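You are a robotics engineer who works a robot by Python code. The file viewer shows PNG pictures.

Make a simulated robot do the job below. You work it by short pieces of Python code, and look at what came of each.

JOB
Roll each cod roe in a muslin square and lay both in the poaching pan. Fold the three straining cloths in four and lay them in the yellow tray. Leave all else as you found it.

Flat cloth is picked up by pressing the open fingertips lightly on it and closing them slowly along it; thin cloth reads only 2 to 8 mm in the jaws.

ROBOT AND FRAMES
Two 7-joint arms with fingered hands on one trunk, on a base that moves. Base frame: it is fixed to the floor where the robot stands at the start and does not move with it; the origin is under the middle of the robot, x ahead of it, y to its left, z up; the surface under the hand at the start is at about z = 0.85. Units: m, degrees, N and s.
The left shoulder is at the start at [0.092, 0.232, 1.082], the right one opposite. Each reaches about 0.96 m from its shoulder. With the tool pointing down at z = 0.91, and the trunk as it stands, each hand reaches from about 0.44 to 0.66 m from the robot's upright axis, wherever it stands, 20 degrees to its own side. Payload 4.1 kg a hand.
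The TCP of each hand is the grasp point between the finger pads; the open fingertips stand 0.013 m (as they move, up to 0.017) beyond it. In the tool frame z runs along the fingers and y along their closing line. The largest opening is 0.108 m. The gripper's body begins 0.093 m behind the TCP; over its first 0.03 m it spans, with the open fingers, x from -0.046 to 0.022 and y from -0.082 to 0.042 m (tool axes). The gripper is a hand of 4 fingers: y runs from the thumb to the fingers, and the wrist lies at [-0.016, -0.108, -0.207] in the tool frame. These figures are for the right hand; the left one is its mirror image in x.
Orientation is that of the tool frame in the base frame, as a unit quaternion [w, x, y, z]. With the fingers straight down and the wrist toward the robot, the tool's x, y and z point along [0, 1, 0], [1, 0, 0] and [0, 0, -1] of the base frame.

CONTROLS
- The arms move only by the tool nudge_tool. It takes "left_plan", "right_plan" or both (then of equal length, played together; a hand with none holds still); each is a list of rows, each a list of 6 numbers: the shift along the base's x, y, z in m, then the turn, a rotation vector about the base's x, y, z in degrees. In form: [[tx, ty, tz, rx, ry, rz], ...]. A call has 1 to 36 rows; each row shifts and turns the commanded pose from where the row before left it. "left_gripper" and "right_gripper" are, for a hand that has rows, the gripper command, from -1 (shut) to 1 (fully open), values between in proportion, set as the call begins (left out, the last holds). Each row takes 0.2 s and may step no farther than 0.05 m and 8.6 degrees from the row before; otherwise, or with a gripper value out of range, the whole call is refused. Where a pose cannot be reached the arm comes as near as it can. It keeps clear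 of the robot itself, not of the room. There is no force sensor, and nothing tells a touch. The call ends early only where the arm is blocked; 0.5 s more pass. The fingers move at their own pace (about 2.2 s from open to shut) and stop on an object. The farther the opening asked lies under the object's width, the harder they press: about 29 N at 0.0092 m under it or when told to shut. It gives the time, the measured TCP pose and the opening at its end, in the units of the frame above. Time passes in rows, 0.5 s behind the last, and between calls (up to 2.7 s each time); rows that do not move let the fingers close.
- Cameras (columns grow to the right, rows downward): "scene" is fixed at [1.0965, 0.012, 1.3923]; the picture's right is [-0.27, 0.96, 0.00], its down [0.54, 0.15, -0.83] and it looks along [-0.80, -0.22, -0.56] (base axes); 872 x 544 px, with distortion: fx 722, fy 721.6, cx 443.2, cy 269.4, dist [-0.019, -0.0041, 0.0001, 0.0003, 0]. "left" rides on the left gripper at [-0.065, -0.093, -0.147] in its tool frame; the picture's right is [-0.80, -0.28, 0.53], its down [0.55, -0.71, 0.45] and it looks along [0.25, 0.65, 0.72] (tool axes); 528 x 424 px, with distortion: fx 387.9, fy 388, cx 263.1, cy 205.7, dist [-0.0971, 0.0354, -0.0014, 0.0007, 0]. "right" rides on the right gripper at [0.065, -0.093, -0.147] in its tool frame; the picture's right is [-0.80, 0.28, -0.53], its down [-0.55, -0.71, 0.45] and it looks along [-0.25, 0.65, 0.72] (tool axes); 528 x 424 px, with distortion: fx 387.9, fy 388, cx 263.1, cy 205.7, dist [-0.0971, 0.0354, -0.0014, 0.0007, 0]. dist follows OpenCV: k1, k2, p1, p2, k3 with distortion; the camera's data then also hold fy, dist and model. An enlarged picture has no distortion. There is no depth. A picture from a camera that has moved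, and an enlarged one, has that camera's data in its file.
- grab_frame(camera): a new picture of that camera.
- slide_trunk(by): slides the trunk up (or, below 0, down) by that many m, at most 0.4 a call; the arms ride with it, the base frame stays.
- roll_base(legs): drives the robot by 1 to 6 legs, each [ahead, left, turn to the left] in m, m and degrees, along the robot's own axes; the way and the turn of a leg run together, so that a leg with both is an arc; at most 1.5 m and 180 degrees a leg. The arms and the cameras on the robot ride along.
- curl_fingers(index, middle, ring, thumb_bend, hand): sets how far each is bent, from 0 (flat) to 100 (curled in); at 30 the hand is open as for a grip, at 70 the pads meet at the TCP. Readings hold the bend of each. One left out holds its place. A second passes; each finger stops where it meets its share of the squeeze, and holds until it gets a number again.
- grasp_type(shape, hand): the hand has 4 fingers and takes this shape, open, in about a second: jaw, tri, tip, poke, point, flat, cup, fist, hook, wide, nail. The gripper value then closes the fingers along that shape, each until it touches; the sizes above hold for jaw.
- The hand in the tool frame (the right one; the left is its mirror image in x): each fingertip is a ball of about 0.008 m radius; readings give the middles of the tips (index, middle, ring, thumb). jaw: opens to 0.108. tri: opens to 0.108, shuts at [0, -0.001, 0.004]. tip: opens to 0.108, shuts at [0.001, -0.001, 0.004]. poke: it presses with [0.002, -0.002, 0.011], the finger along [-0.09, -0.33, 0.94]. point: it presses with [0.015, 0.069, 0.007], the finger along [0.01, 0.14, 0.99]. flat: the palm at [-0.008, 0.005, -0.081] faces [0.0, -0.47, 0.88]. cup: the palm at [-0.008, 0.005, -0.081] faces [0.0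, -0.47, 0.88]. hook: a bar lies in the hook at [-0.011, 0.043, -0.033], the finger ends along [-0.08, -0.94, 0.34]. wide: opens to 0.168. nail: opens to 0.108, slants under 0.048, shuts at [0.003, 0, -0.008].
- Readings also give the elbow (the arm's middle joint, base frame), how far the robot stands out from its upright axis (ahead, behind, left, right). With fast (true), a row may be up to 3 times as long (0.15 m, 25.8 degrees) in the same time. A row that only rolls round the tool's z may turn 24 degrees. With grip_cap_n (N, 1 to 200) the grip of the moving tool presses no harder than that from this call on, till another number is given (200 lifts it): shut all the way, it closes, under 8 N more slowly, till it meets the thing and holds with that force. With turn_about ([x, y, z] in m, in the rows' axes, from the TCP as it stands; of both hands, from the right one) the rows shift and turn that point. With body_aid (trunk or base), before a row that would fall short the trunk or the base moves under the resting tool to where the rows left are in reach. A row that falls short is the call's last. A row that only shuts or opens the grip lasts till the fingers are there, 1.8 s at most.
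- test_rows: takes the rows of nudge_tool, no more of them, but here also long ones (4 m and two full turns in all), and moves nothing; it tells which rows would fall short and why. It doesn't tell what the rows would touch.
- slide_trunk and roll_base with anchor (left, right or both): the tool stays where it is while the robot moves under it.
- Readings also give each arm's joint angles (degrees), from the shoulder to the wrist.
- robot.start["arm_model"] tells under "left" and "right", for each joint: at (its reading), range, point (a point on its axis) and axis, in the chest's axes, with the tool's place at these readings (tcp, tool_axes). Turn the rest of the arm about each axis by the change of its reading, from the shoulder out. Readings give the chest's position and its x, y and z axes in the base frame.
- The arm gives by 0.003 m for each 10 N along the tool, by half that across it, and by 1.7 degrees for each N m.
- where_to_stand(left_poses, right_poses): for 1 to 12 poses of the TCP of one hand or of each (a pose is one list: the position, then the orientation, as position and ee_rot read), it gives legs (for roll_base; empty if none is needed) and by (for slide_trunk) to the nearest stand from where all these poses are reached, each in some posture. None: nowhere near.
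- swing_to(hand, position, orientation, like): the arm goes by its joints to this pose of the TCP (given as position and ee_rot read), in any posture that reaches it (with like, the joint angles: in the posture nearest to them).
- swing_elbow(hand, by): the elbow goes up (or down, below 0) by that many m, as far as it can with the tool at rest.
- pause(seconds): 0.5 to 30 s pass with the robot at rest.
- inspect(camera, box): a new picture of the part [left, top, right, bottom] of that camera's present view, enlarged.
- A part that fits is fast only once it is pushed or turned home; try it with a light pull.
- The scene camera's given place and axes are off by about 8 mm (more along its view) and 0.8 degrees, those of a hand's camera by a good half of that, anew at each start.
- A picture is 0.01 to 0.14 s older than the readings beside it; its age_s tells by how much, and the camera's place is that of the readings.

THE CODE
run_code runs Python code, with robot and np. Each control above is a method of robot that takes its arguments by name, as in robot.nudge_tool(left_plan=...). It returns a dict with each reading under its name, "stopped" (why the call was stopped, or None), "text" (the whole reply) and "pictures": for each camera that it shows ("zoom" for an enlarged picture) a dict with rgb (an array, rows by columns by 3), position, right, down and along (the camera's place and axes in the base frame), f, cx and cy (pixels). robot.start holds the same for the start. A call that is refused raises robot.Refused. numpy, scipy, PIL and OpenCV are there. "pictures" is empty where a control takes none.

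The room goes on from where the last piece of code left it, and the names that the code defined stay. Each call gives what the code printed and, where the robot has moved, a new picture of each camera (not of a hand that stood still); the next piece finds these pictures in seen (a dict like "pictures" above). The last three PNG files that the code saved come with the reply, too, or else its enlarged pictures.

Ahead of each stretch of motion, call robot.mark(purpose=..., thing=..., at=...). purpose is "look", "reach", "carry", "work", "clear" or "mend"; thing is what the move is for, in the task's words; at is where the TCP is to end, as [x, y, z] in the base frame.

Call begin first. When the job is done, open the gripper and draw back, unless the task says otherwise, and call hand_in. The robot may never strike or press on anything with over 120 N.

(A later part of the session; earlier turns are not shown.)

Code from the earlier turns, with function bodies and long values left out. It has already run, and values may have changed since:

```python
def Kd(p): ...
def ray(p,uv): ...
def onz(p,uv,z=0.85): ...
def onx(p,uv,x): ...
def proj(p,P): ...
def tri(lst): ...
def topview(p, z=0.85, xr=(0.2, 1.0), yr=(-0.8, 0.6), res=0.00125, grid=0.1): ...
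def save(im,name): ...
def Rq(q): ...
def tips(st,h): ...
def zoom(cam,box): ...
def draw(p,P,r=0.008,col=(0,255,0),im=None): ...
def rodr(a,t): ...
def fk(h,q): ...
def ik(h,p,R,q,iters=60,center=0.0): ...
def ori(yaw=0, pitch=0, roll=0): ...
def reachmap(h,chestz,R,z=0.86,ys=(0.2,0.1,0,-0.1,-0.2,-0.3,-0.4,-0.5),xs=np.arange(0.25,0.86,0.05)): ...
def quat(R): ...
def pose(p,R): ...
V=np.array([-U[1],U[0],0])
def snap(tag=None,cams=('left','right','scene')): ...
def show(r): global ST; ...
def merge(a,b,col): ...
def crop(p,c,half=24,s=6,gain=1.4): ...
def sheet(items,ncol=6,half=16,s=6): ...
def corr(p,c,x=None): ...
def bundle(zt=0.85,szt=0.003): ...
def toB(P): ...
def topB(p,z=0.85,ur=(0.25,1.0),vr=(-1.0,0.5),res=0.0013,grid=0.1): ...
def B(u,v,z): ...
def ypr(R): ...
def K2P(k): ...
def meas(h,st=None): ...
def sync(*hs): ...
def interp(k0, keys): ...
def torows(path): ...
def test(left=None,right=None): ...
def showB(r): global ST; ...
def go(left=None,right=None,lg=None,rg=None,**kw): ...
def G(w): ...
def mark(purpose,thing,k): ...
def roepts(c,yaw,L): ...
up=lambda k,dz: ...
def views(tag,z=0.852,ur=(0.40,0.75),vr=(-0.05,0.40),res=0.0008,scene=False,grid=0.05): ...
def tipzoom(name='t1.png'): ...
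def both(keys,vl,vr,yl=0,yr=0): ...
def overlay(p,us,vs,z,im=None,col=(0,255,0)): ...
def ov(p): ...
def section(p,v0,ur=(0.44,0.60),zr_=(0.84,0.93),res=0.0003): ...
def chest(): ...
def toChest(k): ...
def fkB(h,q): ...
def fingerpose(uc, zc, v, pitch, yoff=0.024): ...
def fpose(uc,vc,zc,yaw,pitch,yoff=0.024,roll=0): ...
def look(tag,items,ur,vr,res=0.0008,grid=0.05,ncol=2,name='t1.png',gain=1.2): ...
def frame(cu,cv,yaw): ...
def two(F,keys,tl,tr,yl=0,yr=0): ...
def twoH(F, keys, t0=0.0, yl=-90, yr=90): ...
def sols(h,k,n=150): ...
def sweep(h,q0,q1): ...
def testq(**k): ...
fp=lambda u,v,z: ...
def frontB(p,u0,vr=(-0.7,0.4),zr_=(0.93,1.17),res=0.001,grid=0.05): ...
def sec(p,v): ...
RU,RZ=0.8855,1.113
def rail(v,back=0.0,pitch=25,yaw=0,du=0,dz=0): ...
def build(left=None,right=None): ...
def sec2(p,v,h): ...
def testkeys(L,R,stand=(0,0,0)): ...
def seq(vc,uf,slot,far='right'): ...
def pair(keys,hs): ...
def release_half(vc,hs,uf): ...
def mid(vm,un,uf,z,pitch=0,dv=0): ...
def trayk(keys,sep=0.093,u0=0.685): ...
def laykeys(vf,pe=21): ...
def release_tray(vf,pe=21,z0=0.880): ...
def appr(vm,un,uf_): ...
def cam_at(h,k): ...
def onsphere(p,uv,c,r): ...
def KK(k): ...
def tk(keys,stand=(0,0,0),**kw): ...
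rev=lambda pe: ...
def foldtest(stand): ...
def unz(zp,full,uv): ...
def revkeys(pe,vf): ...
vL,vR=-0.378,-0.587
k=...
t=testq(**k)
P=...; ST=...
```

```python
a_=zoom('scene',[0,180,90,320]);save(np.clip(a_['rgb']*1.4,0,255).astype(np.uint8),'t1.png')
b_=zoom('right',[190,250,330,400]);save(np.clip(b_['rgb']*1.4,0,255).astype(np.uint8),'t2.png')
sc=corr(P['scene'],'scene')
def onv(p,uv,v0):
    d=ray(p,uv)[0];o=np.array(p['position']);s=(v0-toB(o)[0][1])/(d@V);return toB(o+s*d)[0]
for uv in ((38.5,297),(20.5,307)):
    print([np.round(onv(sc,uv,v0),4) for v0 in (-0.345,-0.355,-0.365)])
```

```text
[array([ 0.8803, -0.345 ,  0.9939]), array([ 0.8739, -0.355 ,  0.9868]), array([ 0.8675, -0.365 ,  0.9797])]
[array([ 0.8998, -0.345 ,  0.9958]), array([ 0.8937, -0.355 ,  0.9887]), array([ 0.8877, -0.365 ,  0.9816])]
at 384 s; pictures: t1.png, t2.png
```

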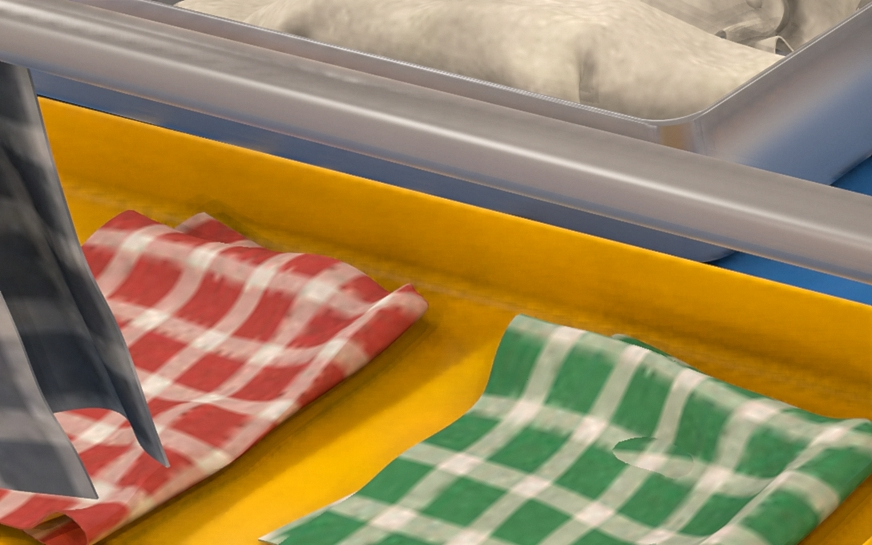

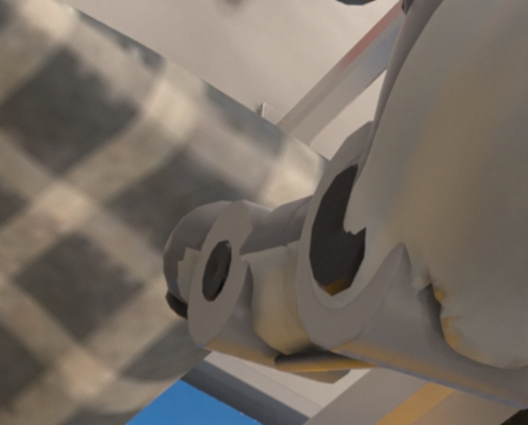

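```python
vL,vR=-0.385,-0.593
mark('reach','grey straining cloth',rail(vR,0))
ST=go(left=[(4,rail(vL,0))],right=[(4,rail(vR,0))])
mark('work','grey straining cloth',rail(vR,0.055))
ST=go(left=[(1,rail(vL,0))],right=[(1,rail(vR,0))],lg=-1,rg=-1,grip_cap_n=8)
ST=go(left=[(11,rail(vL,0.02)),(13,rail(vL,0.024)),(17,rail(vL,0.055))],right=[(11,rail(vR,0.02)),(13,rail(vR,0.024)),(17,rail(vR,0.055))])
```

```text
t 384.8 stopped None chest z 1.3314
  left [ 0.8838 -0.3831  1.1124] [-0.4 25.1  0.1] err mm [-1.   1.9 -2. ] w 0.0479 bend [52.0, 52.0, 52.0, 52.0] q [99.0, 43.9, -120.0, 107.3, 17.0, -61.2, 127.0]
  right [ 0.8843 -0.5916  1.1141] [ 0.1 25.1 -0.1] err mm [-0.5  1.4 -0.3] w 0.0462 bend [52.0, 52.0, 52.0, 54.0] q [59.1, 46.3, -67.8, 107.8, 9.6, -71.6, 83.8]
  >> left joints allow a turn about the tool's z of: [360.0, -90.0] | right joints allow a turn about the tool's z of: [50.0, -70.0]
t 386.3 stopped None chest z 1.3315
  left [ 0.8843 -0.3827  1.1144] [-0.3 25.2  0. ] err mm [-0.6  2.3  0. ] w 0.0108 bend [64.0, 63.0, 66.0, 65.0] q [99.1, 43.9, -120.0, 107.2, 16.9, -61.2, 127.0]
  right [ 0.8841 -0.5921  1.115 ] [-0.  25.1  0.1] err mm [-0.8  0.9  0.6] w 0.0054 bend [63.0, 65.0, 66.0, 67.0] q [59.2, 46.3, -67.7, 107.8, 9.6, -71.7, 83.8]
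  >> left joints allow a turn about the tool's z of: [360.0, -90.0] | right joints allow a turn about the tool's z of: [50.0, -70.0]
t 390.9 stopped None chest z 1.3307
  left [ 0.8604 -0.3845  1.1634] [-0.3 25.1 -0. ] err mm [-1.2  0.5 -0.8] w 0.0046 bend [70.0, 70.0, 70.0, 68.0] q [104.5, 47.6, -119.0, 114.5, 21.4, -63.6, 125.0]
  right [ 0.8617 -0.5895  1.1641] [ 0.1 25.1 -0.1] err mm [ 0.1  3.5 -0.1] w 0.002 bend [70.0, 70.0, 71.0, 69.0] q [62.2, 49.0, -65.5, 115.2, 14.4, -78.0, 82.8]
  >> left joints allow a turn about the tool's z of: [360.0, -90.0] | right joints allow a turn about the tool's z of: [50.0, -70.0]
at 391 s; pictures: scene, right, left
```

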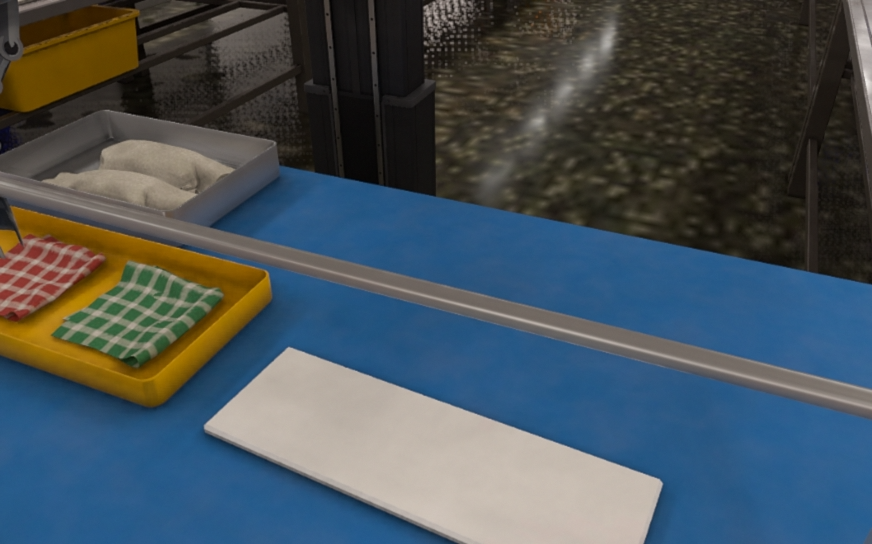

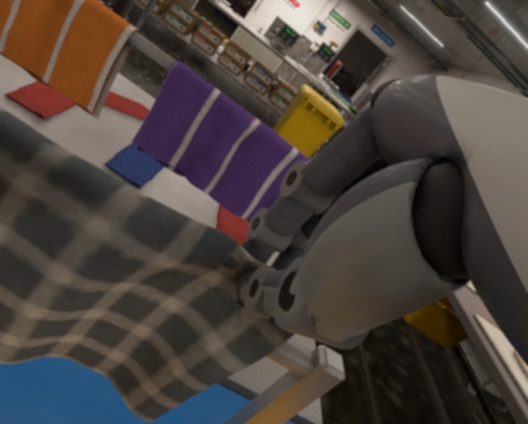

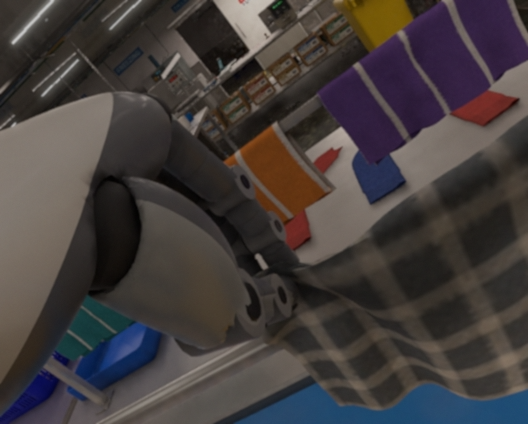

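```python
vc0=(vL+vR)/2
k1=pair([(4,0.83,vc0+0.002,1.225,22),(9,0.725,vc0+0.03,1.235,17)],0.1045)
k2=pair([(14,0.70,-0.27,1.19,13)],0.109);k3=pair([(20,0.70,-0.113,1.10,10)],0.112)
k=dict(left=k1['left']+k2['left']+k3['left'],right=k1['right']+k2['right']+k3['right'])
t=testq(**k);print(t)
lay=pair([(4,0.695,-0.113,0.99,10),(7,0.665,-0.113,0.945,15),(10,0.615,-0.113,0.903,22),(14,0.55,-0.113,0.873,28)],0.1125)
t2=testq(left=k['left']+[(x[0]+20,x[1]) for x in lay['left']],right=k['right']+[(x[0]+20,x[1]) for x in lay['right']]);print(t2)
if t.startswith('every'):
    mark('carry','grey straining cloth',k['right'][-1][1])
    ST=go(**k,grip_cap_n=12)
    P=snap('grey_hang')
    save(frontB(corr(P['scene'],'scene'),0.70,(-0.32,0.1),(0.9,1.15),0.0006),'t1.png')
```

```text
every row is in reach
every row is in reach
t 395.6 stopped None chest z 1.3309
  left [0.6982 0.0025 1.0978] [0.1 9.7 0.1] err mm [-1.8  3.5 -2.2] w 0.0012 bend [69.0, 70.0, 71.0, 71.0] q [91.0, 103.2, -125.3, 124.5, 15.5, -26.9, 92.4]
  right [ 0.6986 -0.2185  1.1007] [ 0.2 10.1 -0.2] err mm [-1.4  6.5  0.7] w 0.0 bend [70.0, 70.0, 72.0, 70.0] q [88.9, 3.0, -85.4, 95.3, 39.6, -96.2, 111.6]
  >> left joints allow a turn about the tool's z of: [20.0, -110.0] | right joints allow a turn about the tool's z of: [70.0, -90.0]
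at 396 s; pictures: scene, right, left, t1.png
```

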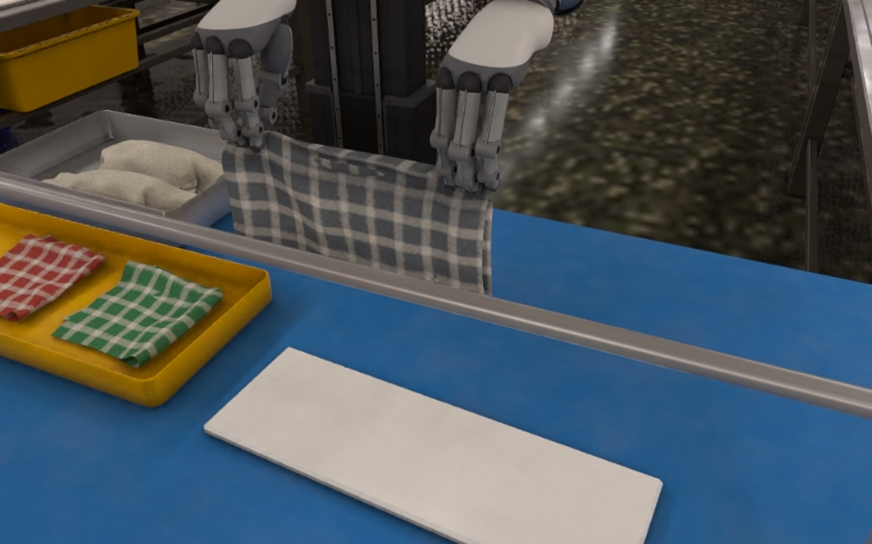

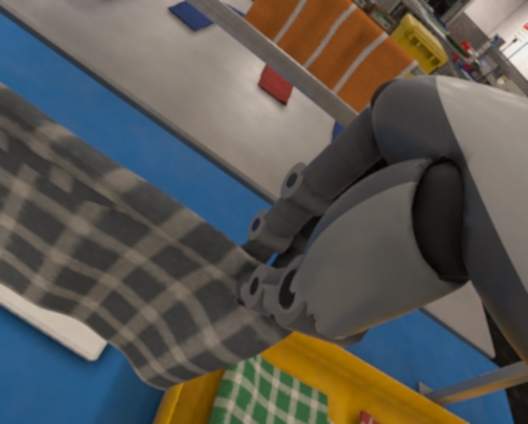

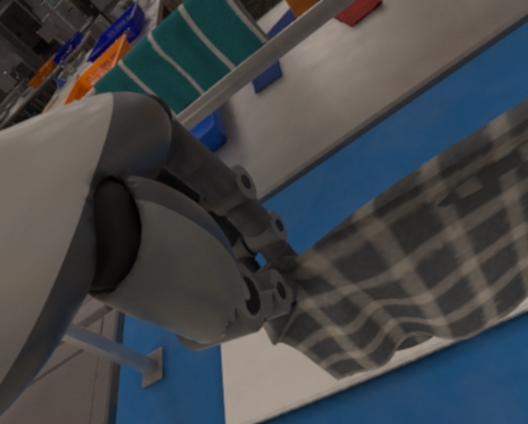

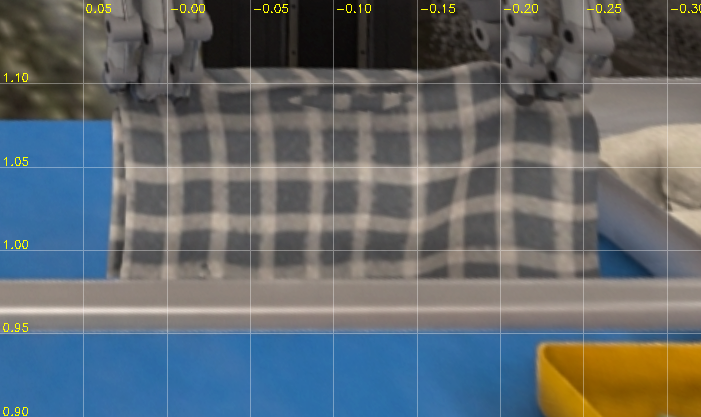

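```python
vc=-0.109;hs=0.1105
k=pair([(4,0.695,vc,0.99,10),(7,0.665,vc,0.945,15),(10,0.615,vc,0.903,22),(14,0.55,vc,0.873,28)],hs)
rel=release_half(vc,hs,0.55)
t=testq(left=k['left']+[(x[0]+14,x[1]) for x in rel['left']],right=k['right']+[(x[0]+14,x[1]) for x in rel['right']]);print(t)
if t.startswith('every'):
    mark('work','grey straining cloth',k['right'][-1][1])
    ST=go(**k)
    P=look('grey_laid',[('scene',0.856)],(0.48,0.76),(-0.33,0.1),0.0006,ncol=1)
```

```text
every row is in reach
t 399.5 stopped None chest z 1.3321
  left [0.5465 0.0059 0.872 ] [-0.3 27.6  0.5] err mm [-3.5  4.4 -1. ] w 0.0011 bend [69.0, 70.0, 71.0, 71.0] q [29.6, 87.6, -106.0, 106.3, -68.0, -57.6, 157.7]
  right [ 0.5469 -0.2135  0.8721] [ 0.5 28.  -0.4] err mm [-3.1  6.  -0.9] w 0.0 bend [70.0, 70.0, 72.0, 70.0] q [49.9, -13.8, -108.8, 79.4, -8.4, -106.1, 118.3]
  >> left joints allow a turn about the tool's z of: [110.0, -140.0] | right joints allow a turn about the tool's z of: [0.0, -140.0]
at 399 s; pictures: scene, right, left, t1.png
```

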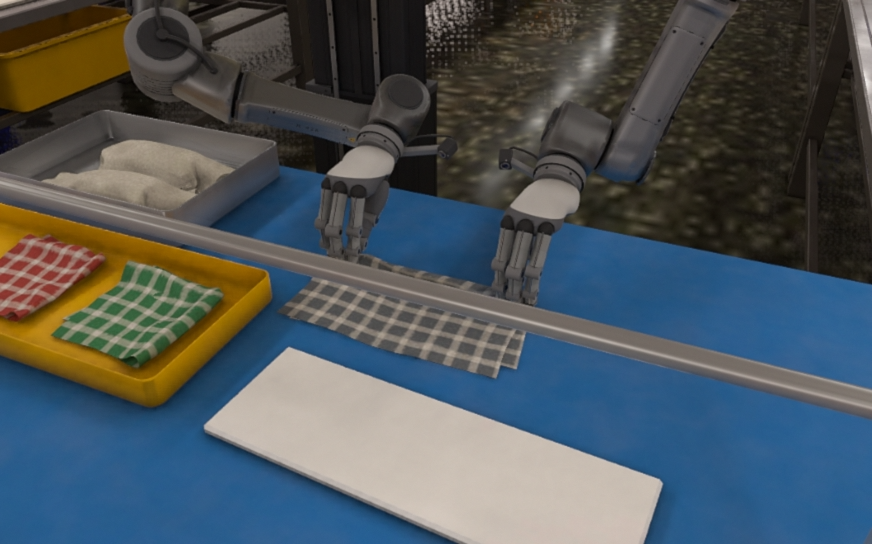

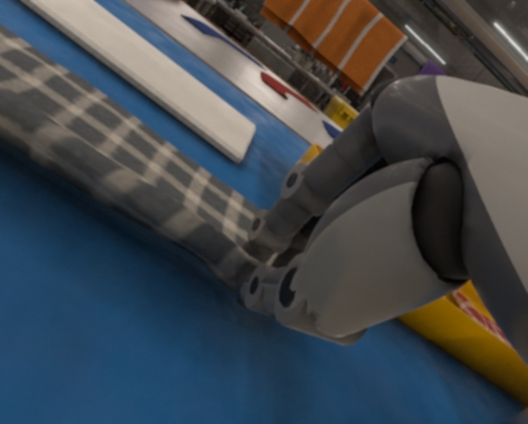

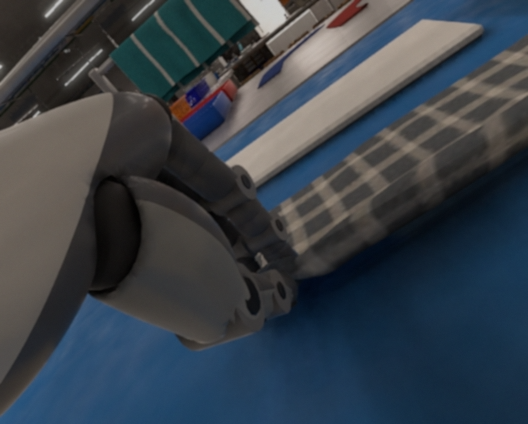

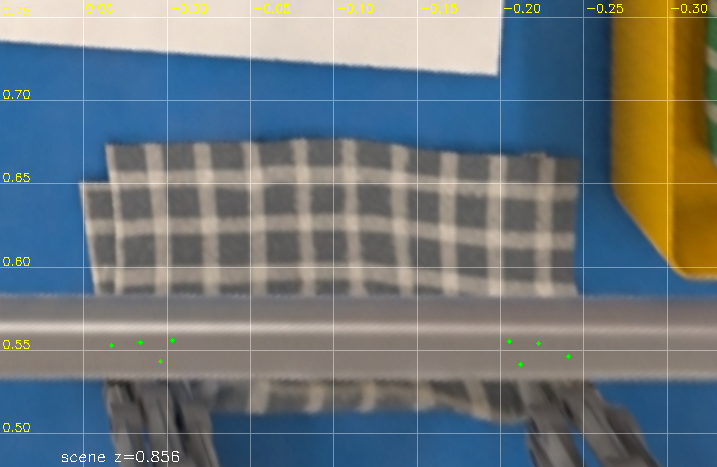

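```python
mark('clear','grey straining cloth',rel['right'][-1][1])
ST=go(**rel,lg=G(0.042),rg=G(0.042))
P=look('grey_half',[('scene',0.856),('left',0.856),('right',0.856)],(0.49,0.71),(-0.31,0.1),0.0006,ncol=1)
```

```text
t 403.6 stopped None chest z 1.3325
  left [0.5296 0.0105 0.9427] [-28.1   3.8   0.1] err mm [-0.4  4.5 -2.3] w 0.0428 bend [55.0, 55.0, 55.0, 54.0] q [-30.6, 89.1, -11.5, 107.8, -61.7, 14.9, 127.8]
  right [ 0.5692 -0.2201  0.951 ] [28.   4.  -0.3] err mm [-0.8  3.9  1. ] w 0.0419 bend [54.0, 55.0, 54.0, 55.0] q [66.0, 2.8, -93.8, 104.8, 18.5, -84.9, 94.9]
  >> left joints allow a turn about the tool's z of: [340.0, -10.0] | right joints allow a turn about the tool's z of: [90.0, -90.0]
at 404 s; pictures: scene, right, left, t1.png
```

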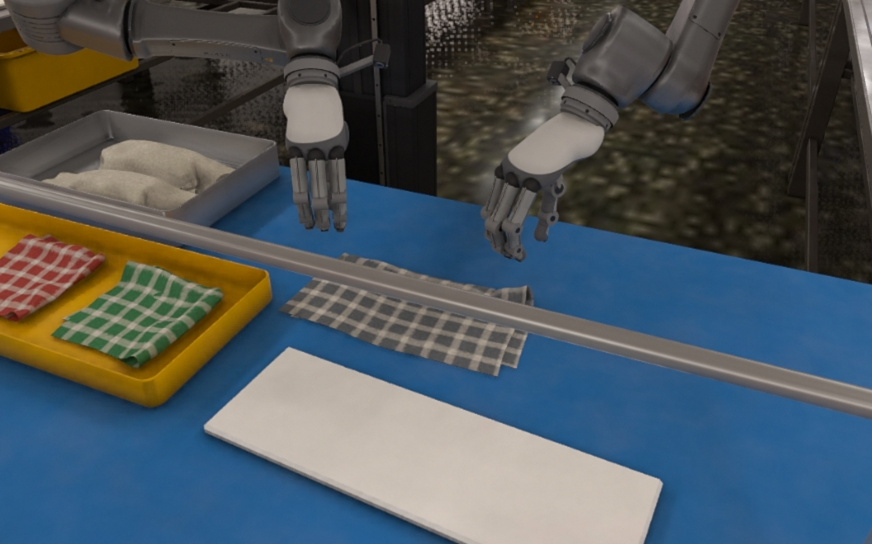

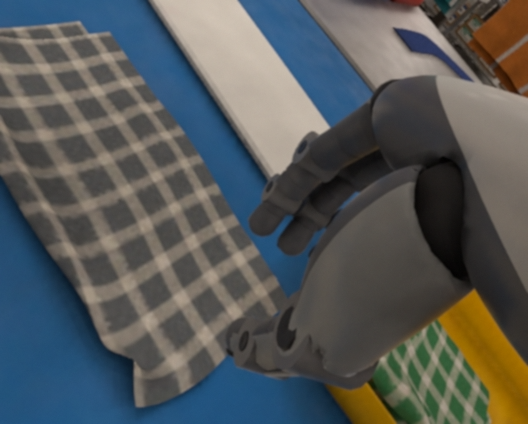

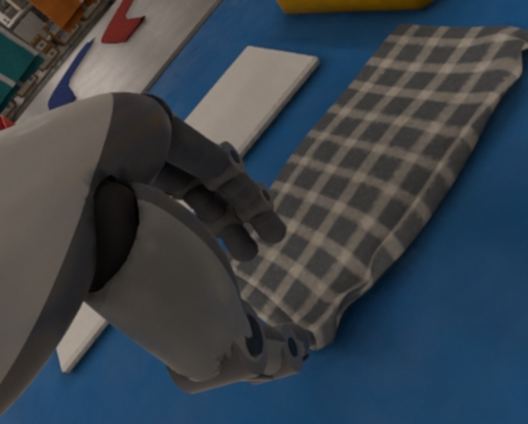

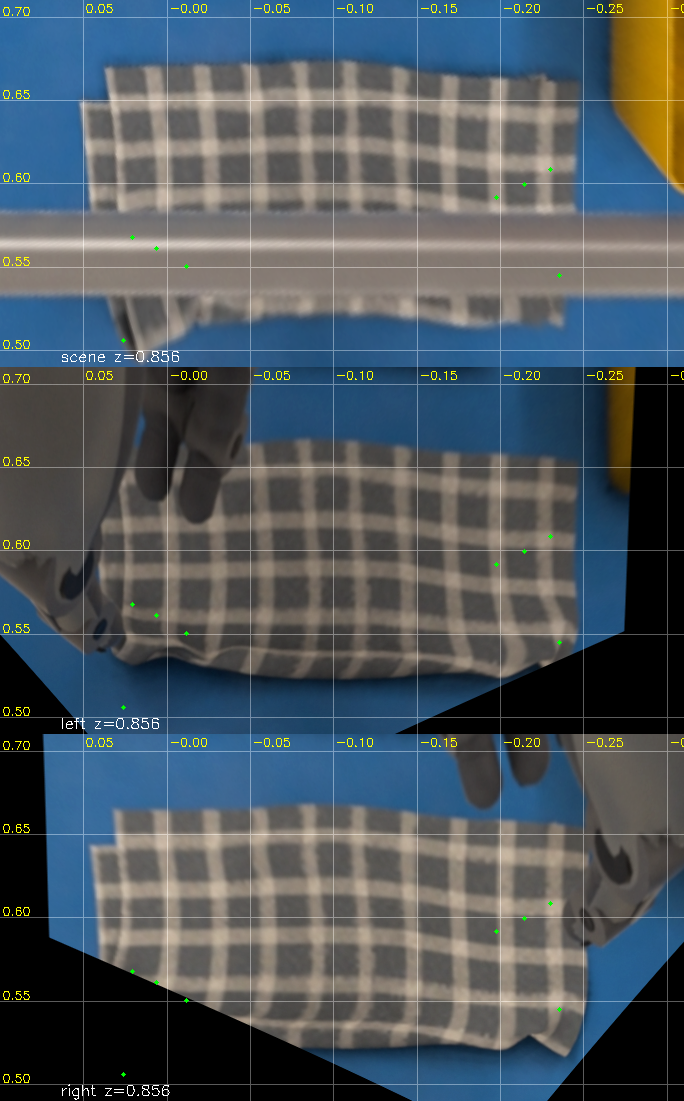

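```python
vm=-0.114;un=0.546;uf_=0.637
k=appr(vm,un,uf_)
a,b=mid(vm,un,uf_,0.862)
t=testq(**k);print(t)
rest=trayk([(0,-0.05,-0.30,1.052,10,4),(0,0,-0.6,1.055,22,7),(0,0,-0.89,1.05,28,7),(0,0,-0.935,1.035,28,7),(0,0,-0.928,0.985,28,7),(0,0,-0.795,0.96,22,7),(0,0,-0.705,0.882,20,7)],sep=0.092)
print(testkeys(KK(k)[0]+[a,up(a,0.16)]+KK(rest)[0],KK(k)[1]+[b,up(b,0.16)]+KK(rest)[1]))
if t.startswith('every'):
    mark('reach','grey straining cloth',b)
    ST=go(**k,lg=G(0.05),rg=G(0.05))
    for h in ['left','right']: print(h, np.round(toB(tips(ST,h)),4))
    P=look('grey_mid',[('scene',0.856),('left',0.856),('right',0.856)],(0.49,0.71),(-0.31,0.1),0.0006,ncol=1)
```

```text
every row is in reach
every row is in reach
t 407.1 stopped None chest z 1.3306
  left [ 0.5438 -0.1111  0.8868] [-90.3  -0.    0.2] err mm [-2.2  2.9 -1.2] w 0.049 bend [52.0, 52.0, 52.0, 54.0] q [8.0, 70.2, -34.1, 96.8, -74.0, 59.9, 92.7]
  right [ 0.6372 -0.1111  0.8879] [89.8  0.1  0. ] err mm [ 0.2  2.9 -0.1] w 0.0488 bend [51.0, 52.0, 52.0, 54.0] q [78.3, -9.5, -94.4, 61.2, 82.2, -31.3, -2.4]
  >> left joints allow a turn about the tool's z of: [80.0, -50.0] | right joints allow a turn about the tool's z of: [0.0, 0.0]
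left [[ 0.5351 -0.1432  0.8831]
 [ 0.5546 -0.1444  0.883 ]
 [ 0.5711 -0.1444  0.887 ]
 [ 0.5472 -0.0783  0.8842]]
right [[ 0.6291 -0.0782  0.8832]
 [ 0.647  -0.0784  0.8841]
 [ 0.6643 -0.0776  0.8882]
 [ 0.6401 -0.1444  0.885 ]]
at 407 s; pictures: scene, right, left, t1.png
```

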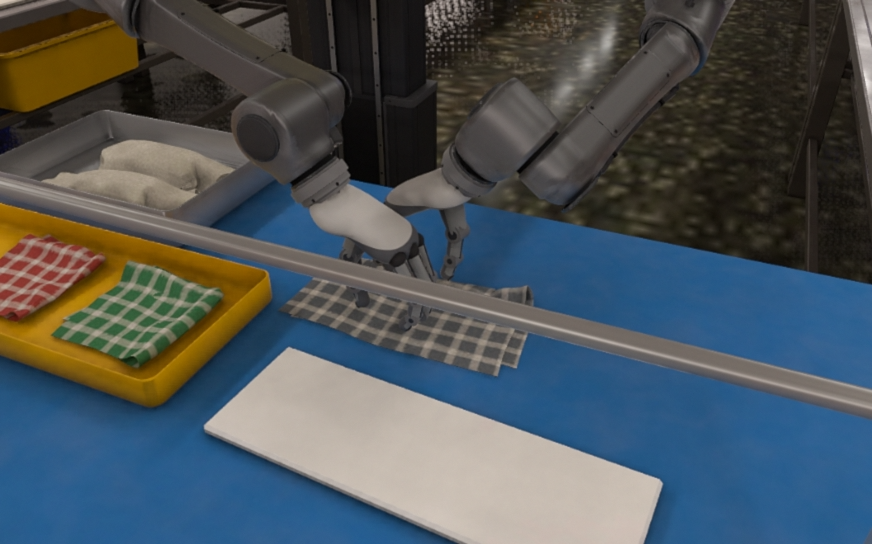

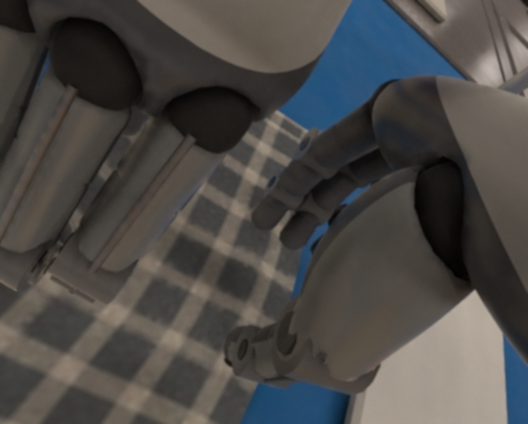

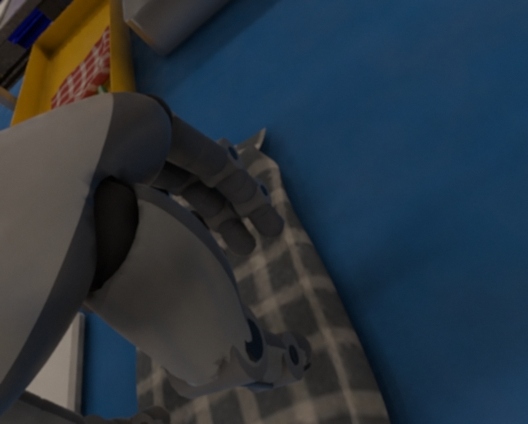

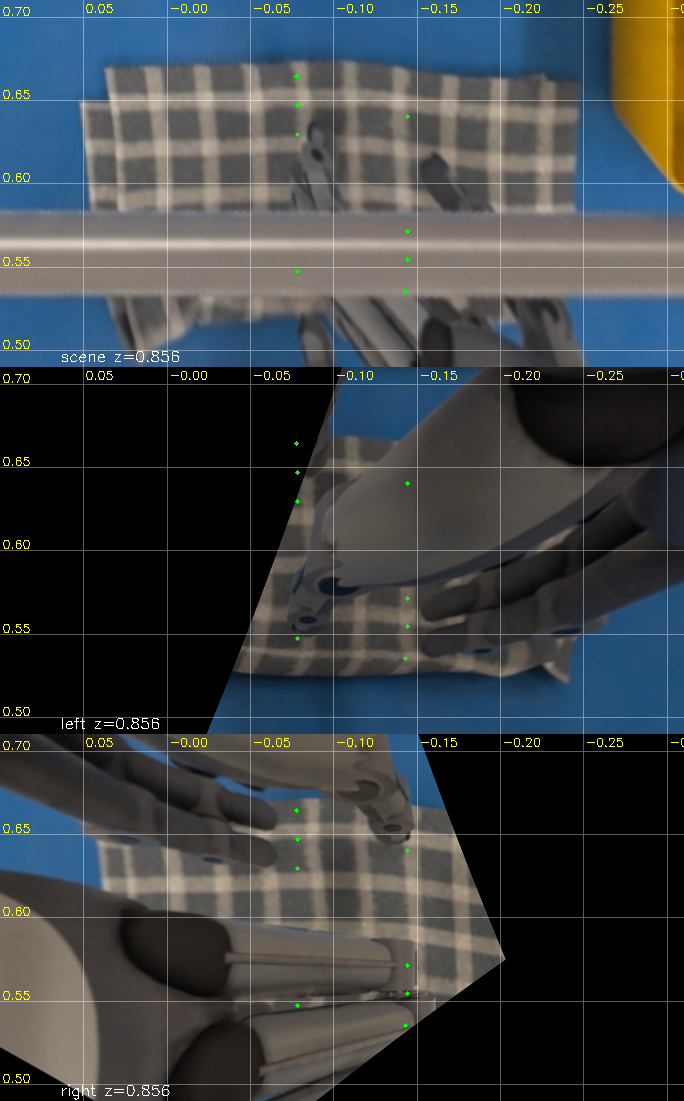

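```python
a,b=mid(vm,un,uf_,0.862,dv=0.0022)
ST=go(left=[(3,up(a,0.007)),(5,a)],right=[(3,up(b,0.007)),(5,b)])
mark('work','grey straining cloth',up(b,0.035))
ST=go(left=[(9,a),(13,up(a,0.035))],right=[(9,b),(13,up(b,0.035))],lg=-1,rg=-1,grip_cap_n=15)
z=zoom('scene',[250,220,560,400]);save(z['rgb'],'t1.png')
```

```text
t 408.4 stopped None chest z 1.3322
  left [ 0.5444 -0.1126  0.8633] [-90.2   0.1   0.4] err mm [-1.6  3.6  1.3] w 0.0492 bend [52.0, 52.0, 52.0, 53.0] q [8.1, 67.8, -35.4, 94.0, -75.0, 59.1, 90.8]
  right [ 0.6359 -0.1086  0.8641] [89.8  0.2  0. ] err mm [-1.1  3.2  2.1] w 0.0491 bend [51.0, 52.0, 52.0, 53.0] q [75.4, -12.3, -94.3, 55.7, 83.8, -31.0, -7.3]
  >> left joints allow a turn about the tool's z of: [80.0, -100.0] | right joints allow a turn about the tool's z of: [0.0, 0.0]
t 412.3 stopped None chest z 1.3323
  left [ 0.5443 -0.1124  0.8972] [-90.3  -0.    0.2] err mm [-1.7  3.8  0.2] w 0.0001 bend [70.0, 70.0, 72.0, 70.0] q [8.6, 71.1, -34.1, 98.0, -73.6, 60.0, 93.9]
  right [ 0.6371 -0.1079  0.8966] [90.3  0.1  0.1] err mm [ 0.1  3.9 -0.4] w 0.0 bend [69.0, 70.0, 72.0, 70.0] q [78.5, -9.5, -92.8, 61.5, 82.1, -32.8, -3.0]
  >> left joints allow a turn about the tool's z of: [80.0, -50.0] | right joints allow a turn about the tool's z of: [0.0, 0.0]
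at 412 s; pictures: scene, right, left, t1.png
```

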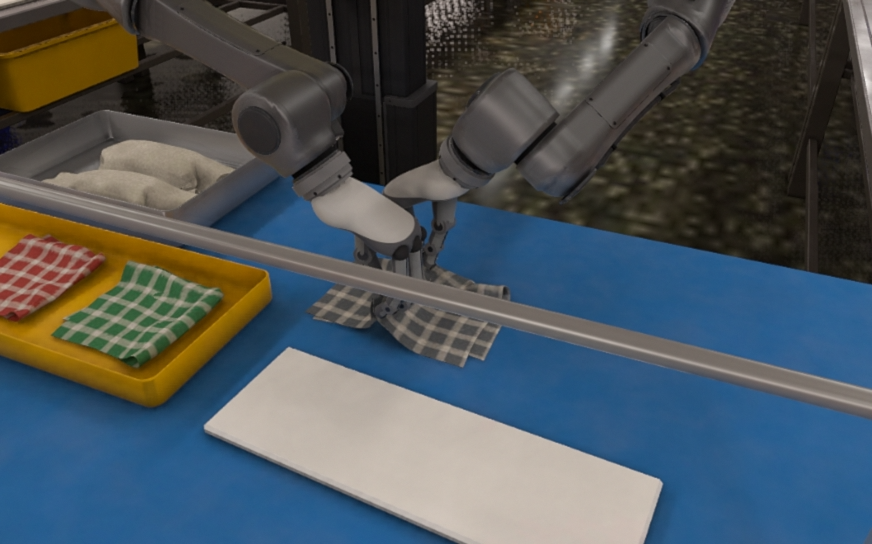

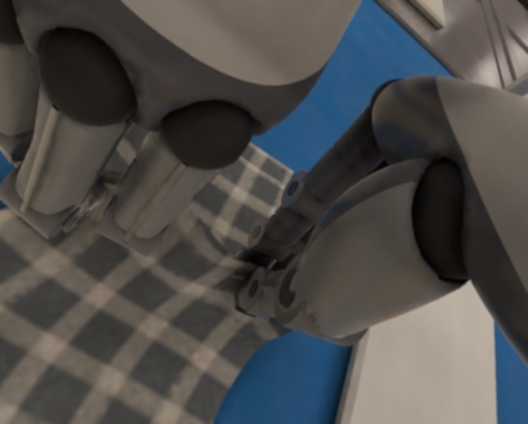

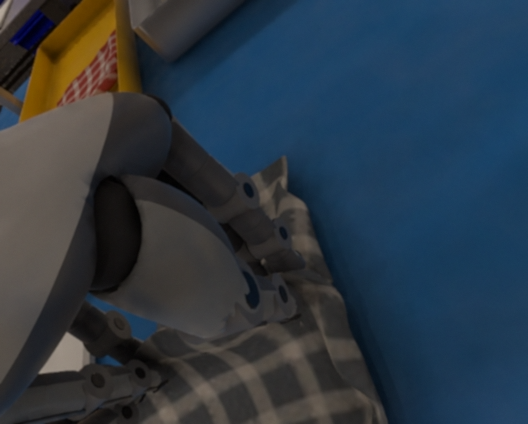

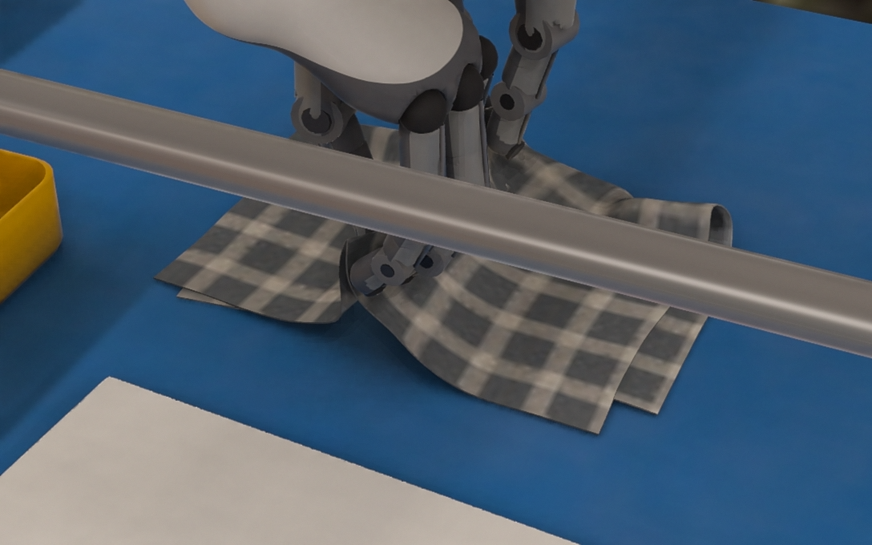

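```python
a_=zoom('left',[200,180,420,400]);save(np.clip(a_['rgb']*2.2,0,255).astype(np.uint8),'t1.png')
b_=zoom('right',[0,130,300,400]);save(np.clip(b_['rgb']*1.5,0,255).astype(np.uint8),'t2.png')
c_=zoom('scene',[390,230,480,300]);save(np.clip(c_['rgb']*1.6,0,255).astype(np.uint8),'t3.png')
for h in ['left','right']: print(h, np.round(toB(tips(ST,h)),4))
```

```text
left [[ 0.5331 -0.1181  0.8928]
 [ 0.5525 -0.118   0.8906]
 [ 0.5723 -0.1127  0.8973]
 [ 0.5435 -0.102   0.8916]]
right [[ 0.6293 -0.1039  0.892 ]
 [ 0.6476 -0.1028  0.8928]
 [ 0.664  -0.1079  0.8962]
 [ 0.6355 -0.118   0.8925]]
at 414 s; pictures: t1.png, t2.png, t3.png
```

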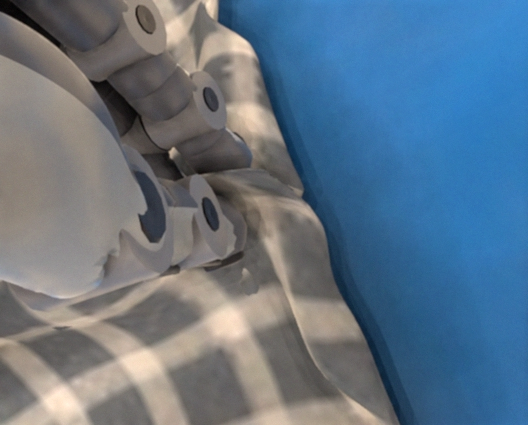

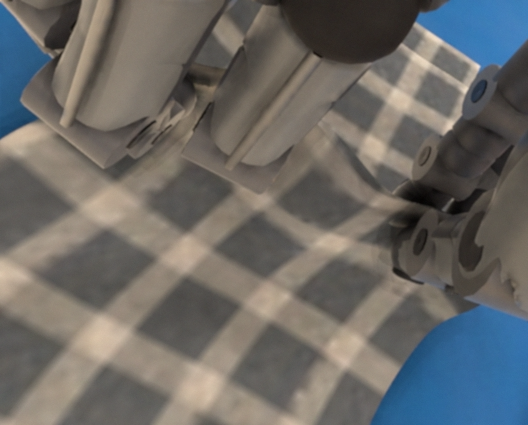

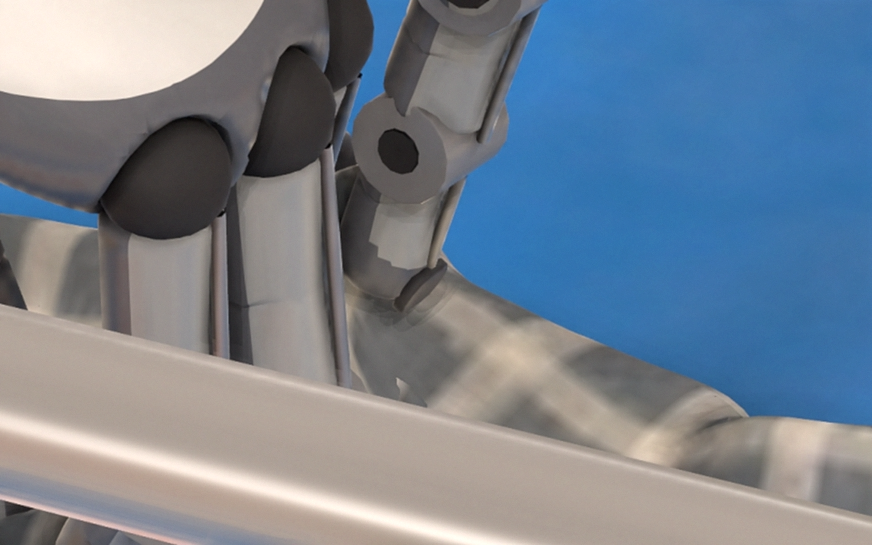

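```python
k=dict(left=[(9,[un+0.014,vm-0.008,1.028,-90,0,0])],right=[(9,[uf_+0.015,vm-0.008,1.028,90,0,0])])
t=testq(**k);print(t)
if t.startswith('every'):
    mark('work','grey straining cloth',k['right'][-1][1])
    ST=go(**k)
    P=snap('grey_four')
    z=zoom('scene',[280,130,560,340]);save(np.clip(z['rgb']*1.3,0,255).astype(np.uint8),'t1.png')
```

```text
every row is in reach
t 416.0 stopped None chest z 1.3328
  left [ 0.5583 -0.1196  1.0275] [-90.3  -0.1   0.2] err mm [-1.7  2.4 -0.5] w 0.0001 bend [70.0, 70.0, 71.0, 70.0] q [14.0, 80.4, -27.5, 106.9, -66.6, 66.1, 104.2]
  right [ 0.6507 -0.121   1.0276] [90.3  0.1  0.1] err mm [-1.3  1.  -0.4] w 0.0 bend [69.0, 70.0, 72.0, 70.0] q [89.8, -0.2, -86.0, 75.2, 85.8, -39.5, 3.3]
  >> left joints allow a turn about the tool's z of: [80.0, -50.0] | right joints allow a turn about the tool's z of: [80.0, -40.0]
at 416 s; pictures: scene, right, left, t1.png
```

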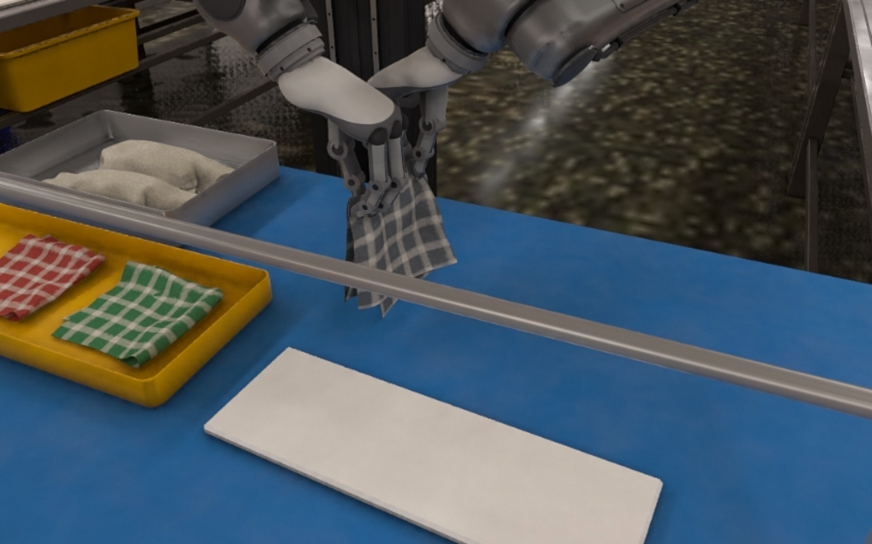

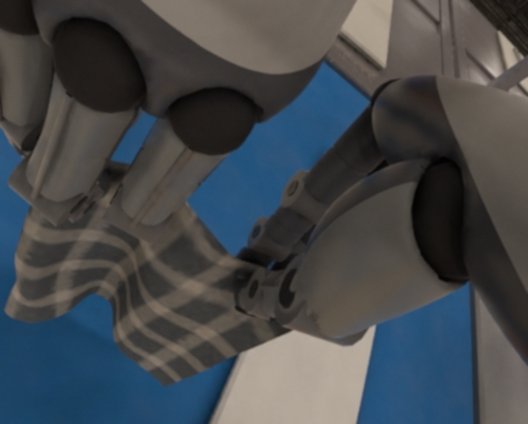

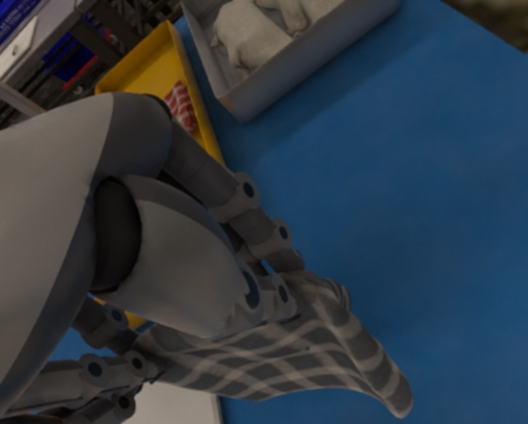

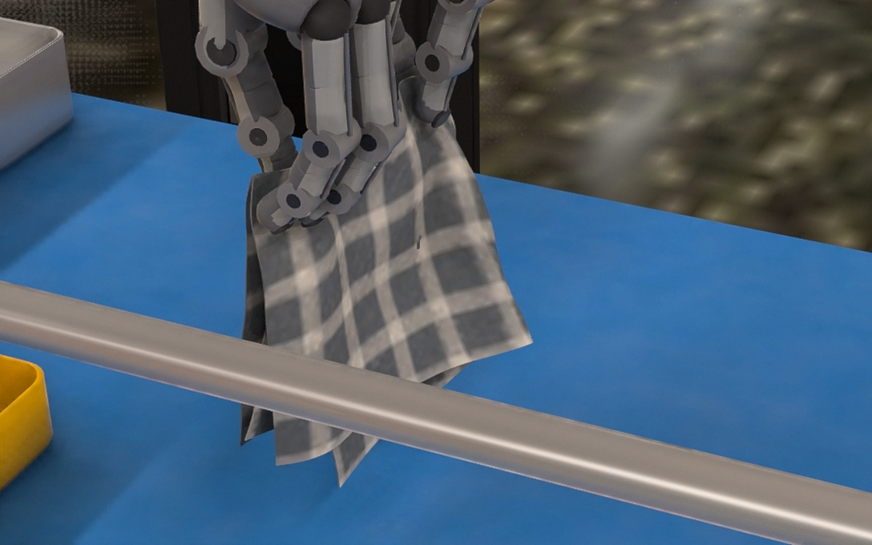

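```python
keys=[(5,-0.05,-0.28,1.06,10,4),(12,0,-0.6,1.064,22,7),(19,0,-0.895,1.06,28,7),(22,0,-0.94,1.04,28,7),(25,0,-0.934,0.982,28,7),(29,0.002,-0.86,0.966,26,7),(33,0.003,-0.785,0.945,22,7)]
k=trayk(keys,sep=0.092)
t=testq(**k);print(t,len(build(**k)[1]['left']))
if t.startswith('every'):
    mark('carry','grey straining cloth',[0.78,-0.70,0.882])
    ST=go(**k)
    P=look('grey_comb',[('left',0.87),('right',0.87)],(0.62,0.87),(-0.92,-0.62),0.0007,name='t3.png')
    a_=zoom('left',[240,150,460,380]);save(np.clip(a_['rgb']*1.9,0,255).astype(np.uint8),'t1.png')
```

```text
left hand would fall short: row 24 (row 24: the arm would meet the robot's body; short by 0.015 m and 0.0 degrees; another posture of the arm reaches the last pose; with body_aid the robot looks for a place from which the rows are in reach) 33
at 417 s; pictures: scene
```

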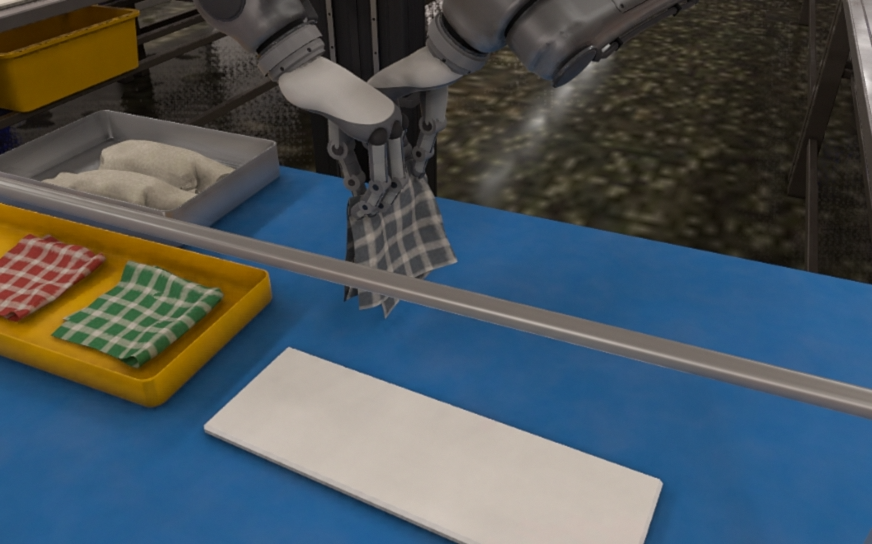

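```python
def combkeys(p,vx,du=0.0):
    return [(5,-0.05,-0.28,1.06,10,4),(12,0,-0.6,1.064,24,7),(19,du,vx+0.045,1.06,p,7),(22,du,vx,1.04,p,7),(25,du,vx+0.005,0.982,p,7),(29,0.002,-0.86,0.966,p-6,7),(33,0.003,-0.785,0.945,23,7)]
for p,vx,du in ((34,-0.94,0),(40,-0.94,0),(34,-0.932,0),(34,-0.94,-0.01),(40,-0.932,0)):
    print(p,vx,du,testq(**trayk(combkeys(p,vx,du),sep=0.092))[:170])
m=meas('left');X,e=tri([(corr(P['scene'],'scene'),(457,262)),(corr(P['left'],'left'),(402,417))]);print(toB(X)[0]-m[:3],e)
```

```text
34 -0.94 0 left hand would fall short: row 24 (row 24: the arm would meet the robot's body; short by 0.011 m and 0.0 degrees; another posture of the arm reaches the last pose; with 
40 -0.94 0 left hand would fall short: row 24 (row 24: the arm would meet the robot's body; short by 0.018 m and 0.0 degrees; another posture of the arm reaches the last pose; with 
34 -0.932 0 every row is in reach
34 -0.94 -0.01 left hand would fall short: row 25 (row 25: the arm would meet the robot's body; short by 0.015 m and 0.0 degrees; another posture of the arm reaches the last pose; with 
40 -0.932 0 left hand would fall short: row 25 (row 25: the arm would meet the robot's body; short by 0.015 m and 0.0 degrees; another posture of the arm reaches the last pose; with 
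[-0.0015  0.0628 -0.1155] [0.0017986081666291093, 0.0017986081666289766]
at 417 s; pictures: scene
```

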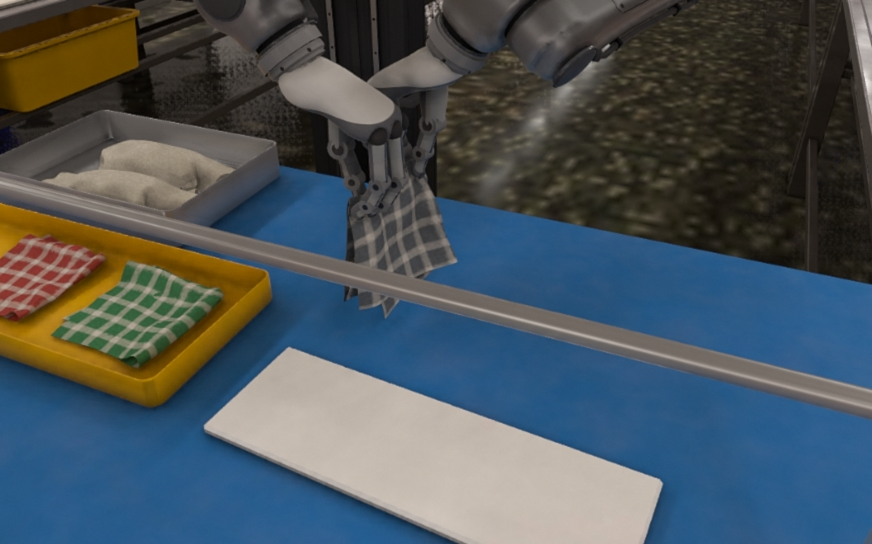

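```python
keys=combkeys(34,-0.932)
k=trayk(keys[:3]+[(22,0,-0.932,1.03,34,7)],sep=0.092)
t=testq(**k);print(t)
if t.startswith('every'):
    mark('carry','grey straining cloth',[0.78,-0.70,0.882])
    ST=go(**k)
    P=look('grey_out',[('left',0.90),('right',0.90)],(0.60,0.87),(-1.02,-0.76),0.0007,name='t3.png')
```

```text
every row is in reach
t 425.0 stopped None chest z 1.332
  left [ 0.683  -0.9304  1.0284] [-90.1  33.9   7.1] err mm [-2.   1.6 -1.6] w 0.0001 bend [70.0, 70.0, 71.0, 70.0] q [76.7, -13.8, -92.6, 42.8, 10.3, 10.5, 63.5]
  right [ 0.7771 -0.9298  1.0285] [ 90.2 -34.   -7.1] err mm [ 0.1  2.2 -1.5] w 0.0 bend [68.0, 70.0, 72.0, 70.0] q [81.3, 73.4, -97.7, 95.4, 97.0, -58.4, -58.4]
  >> left joints allow a turn about the tool's z of: [10.0, -30.0] | right joints allow a turn about the tool's z of: [80.0, -120.0]
at 425 s; pictures: scene, right, left, t3.png
```

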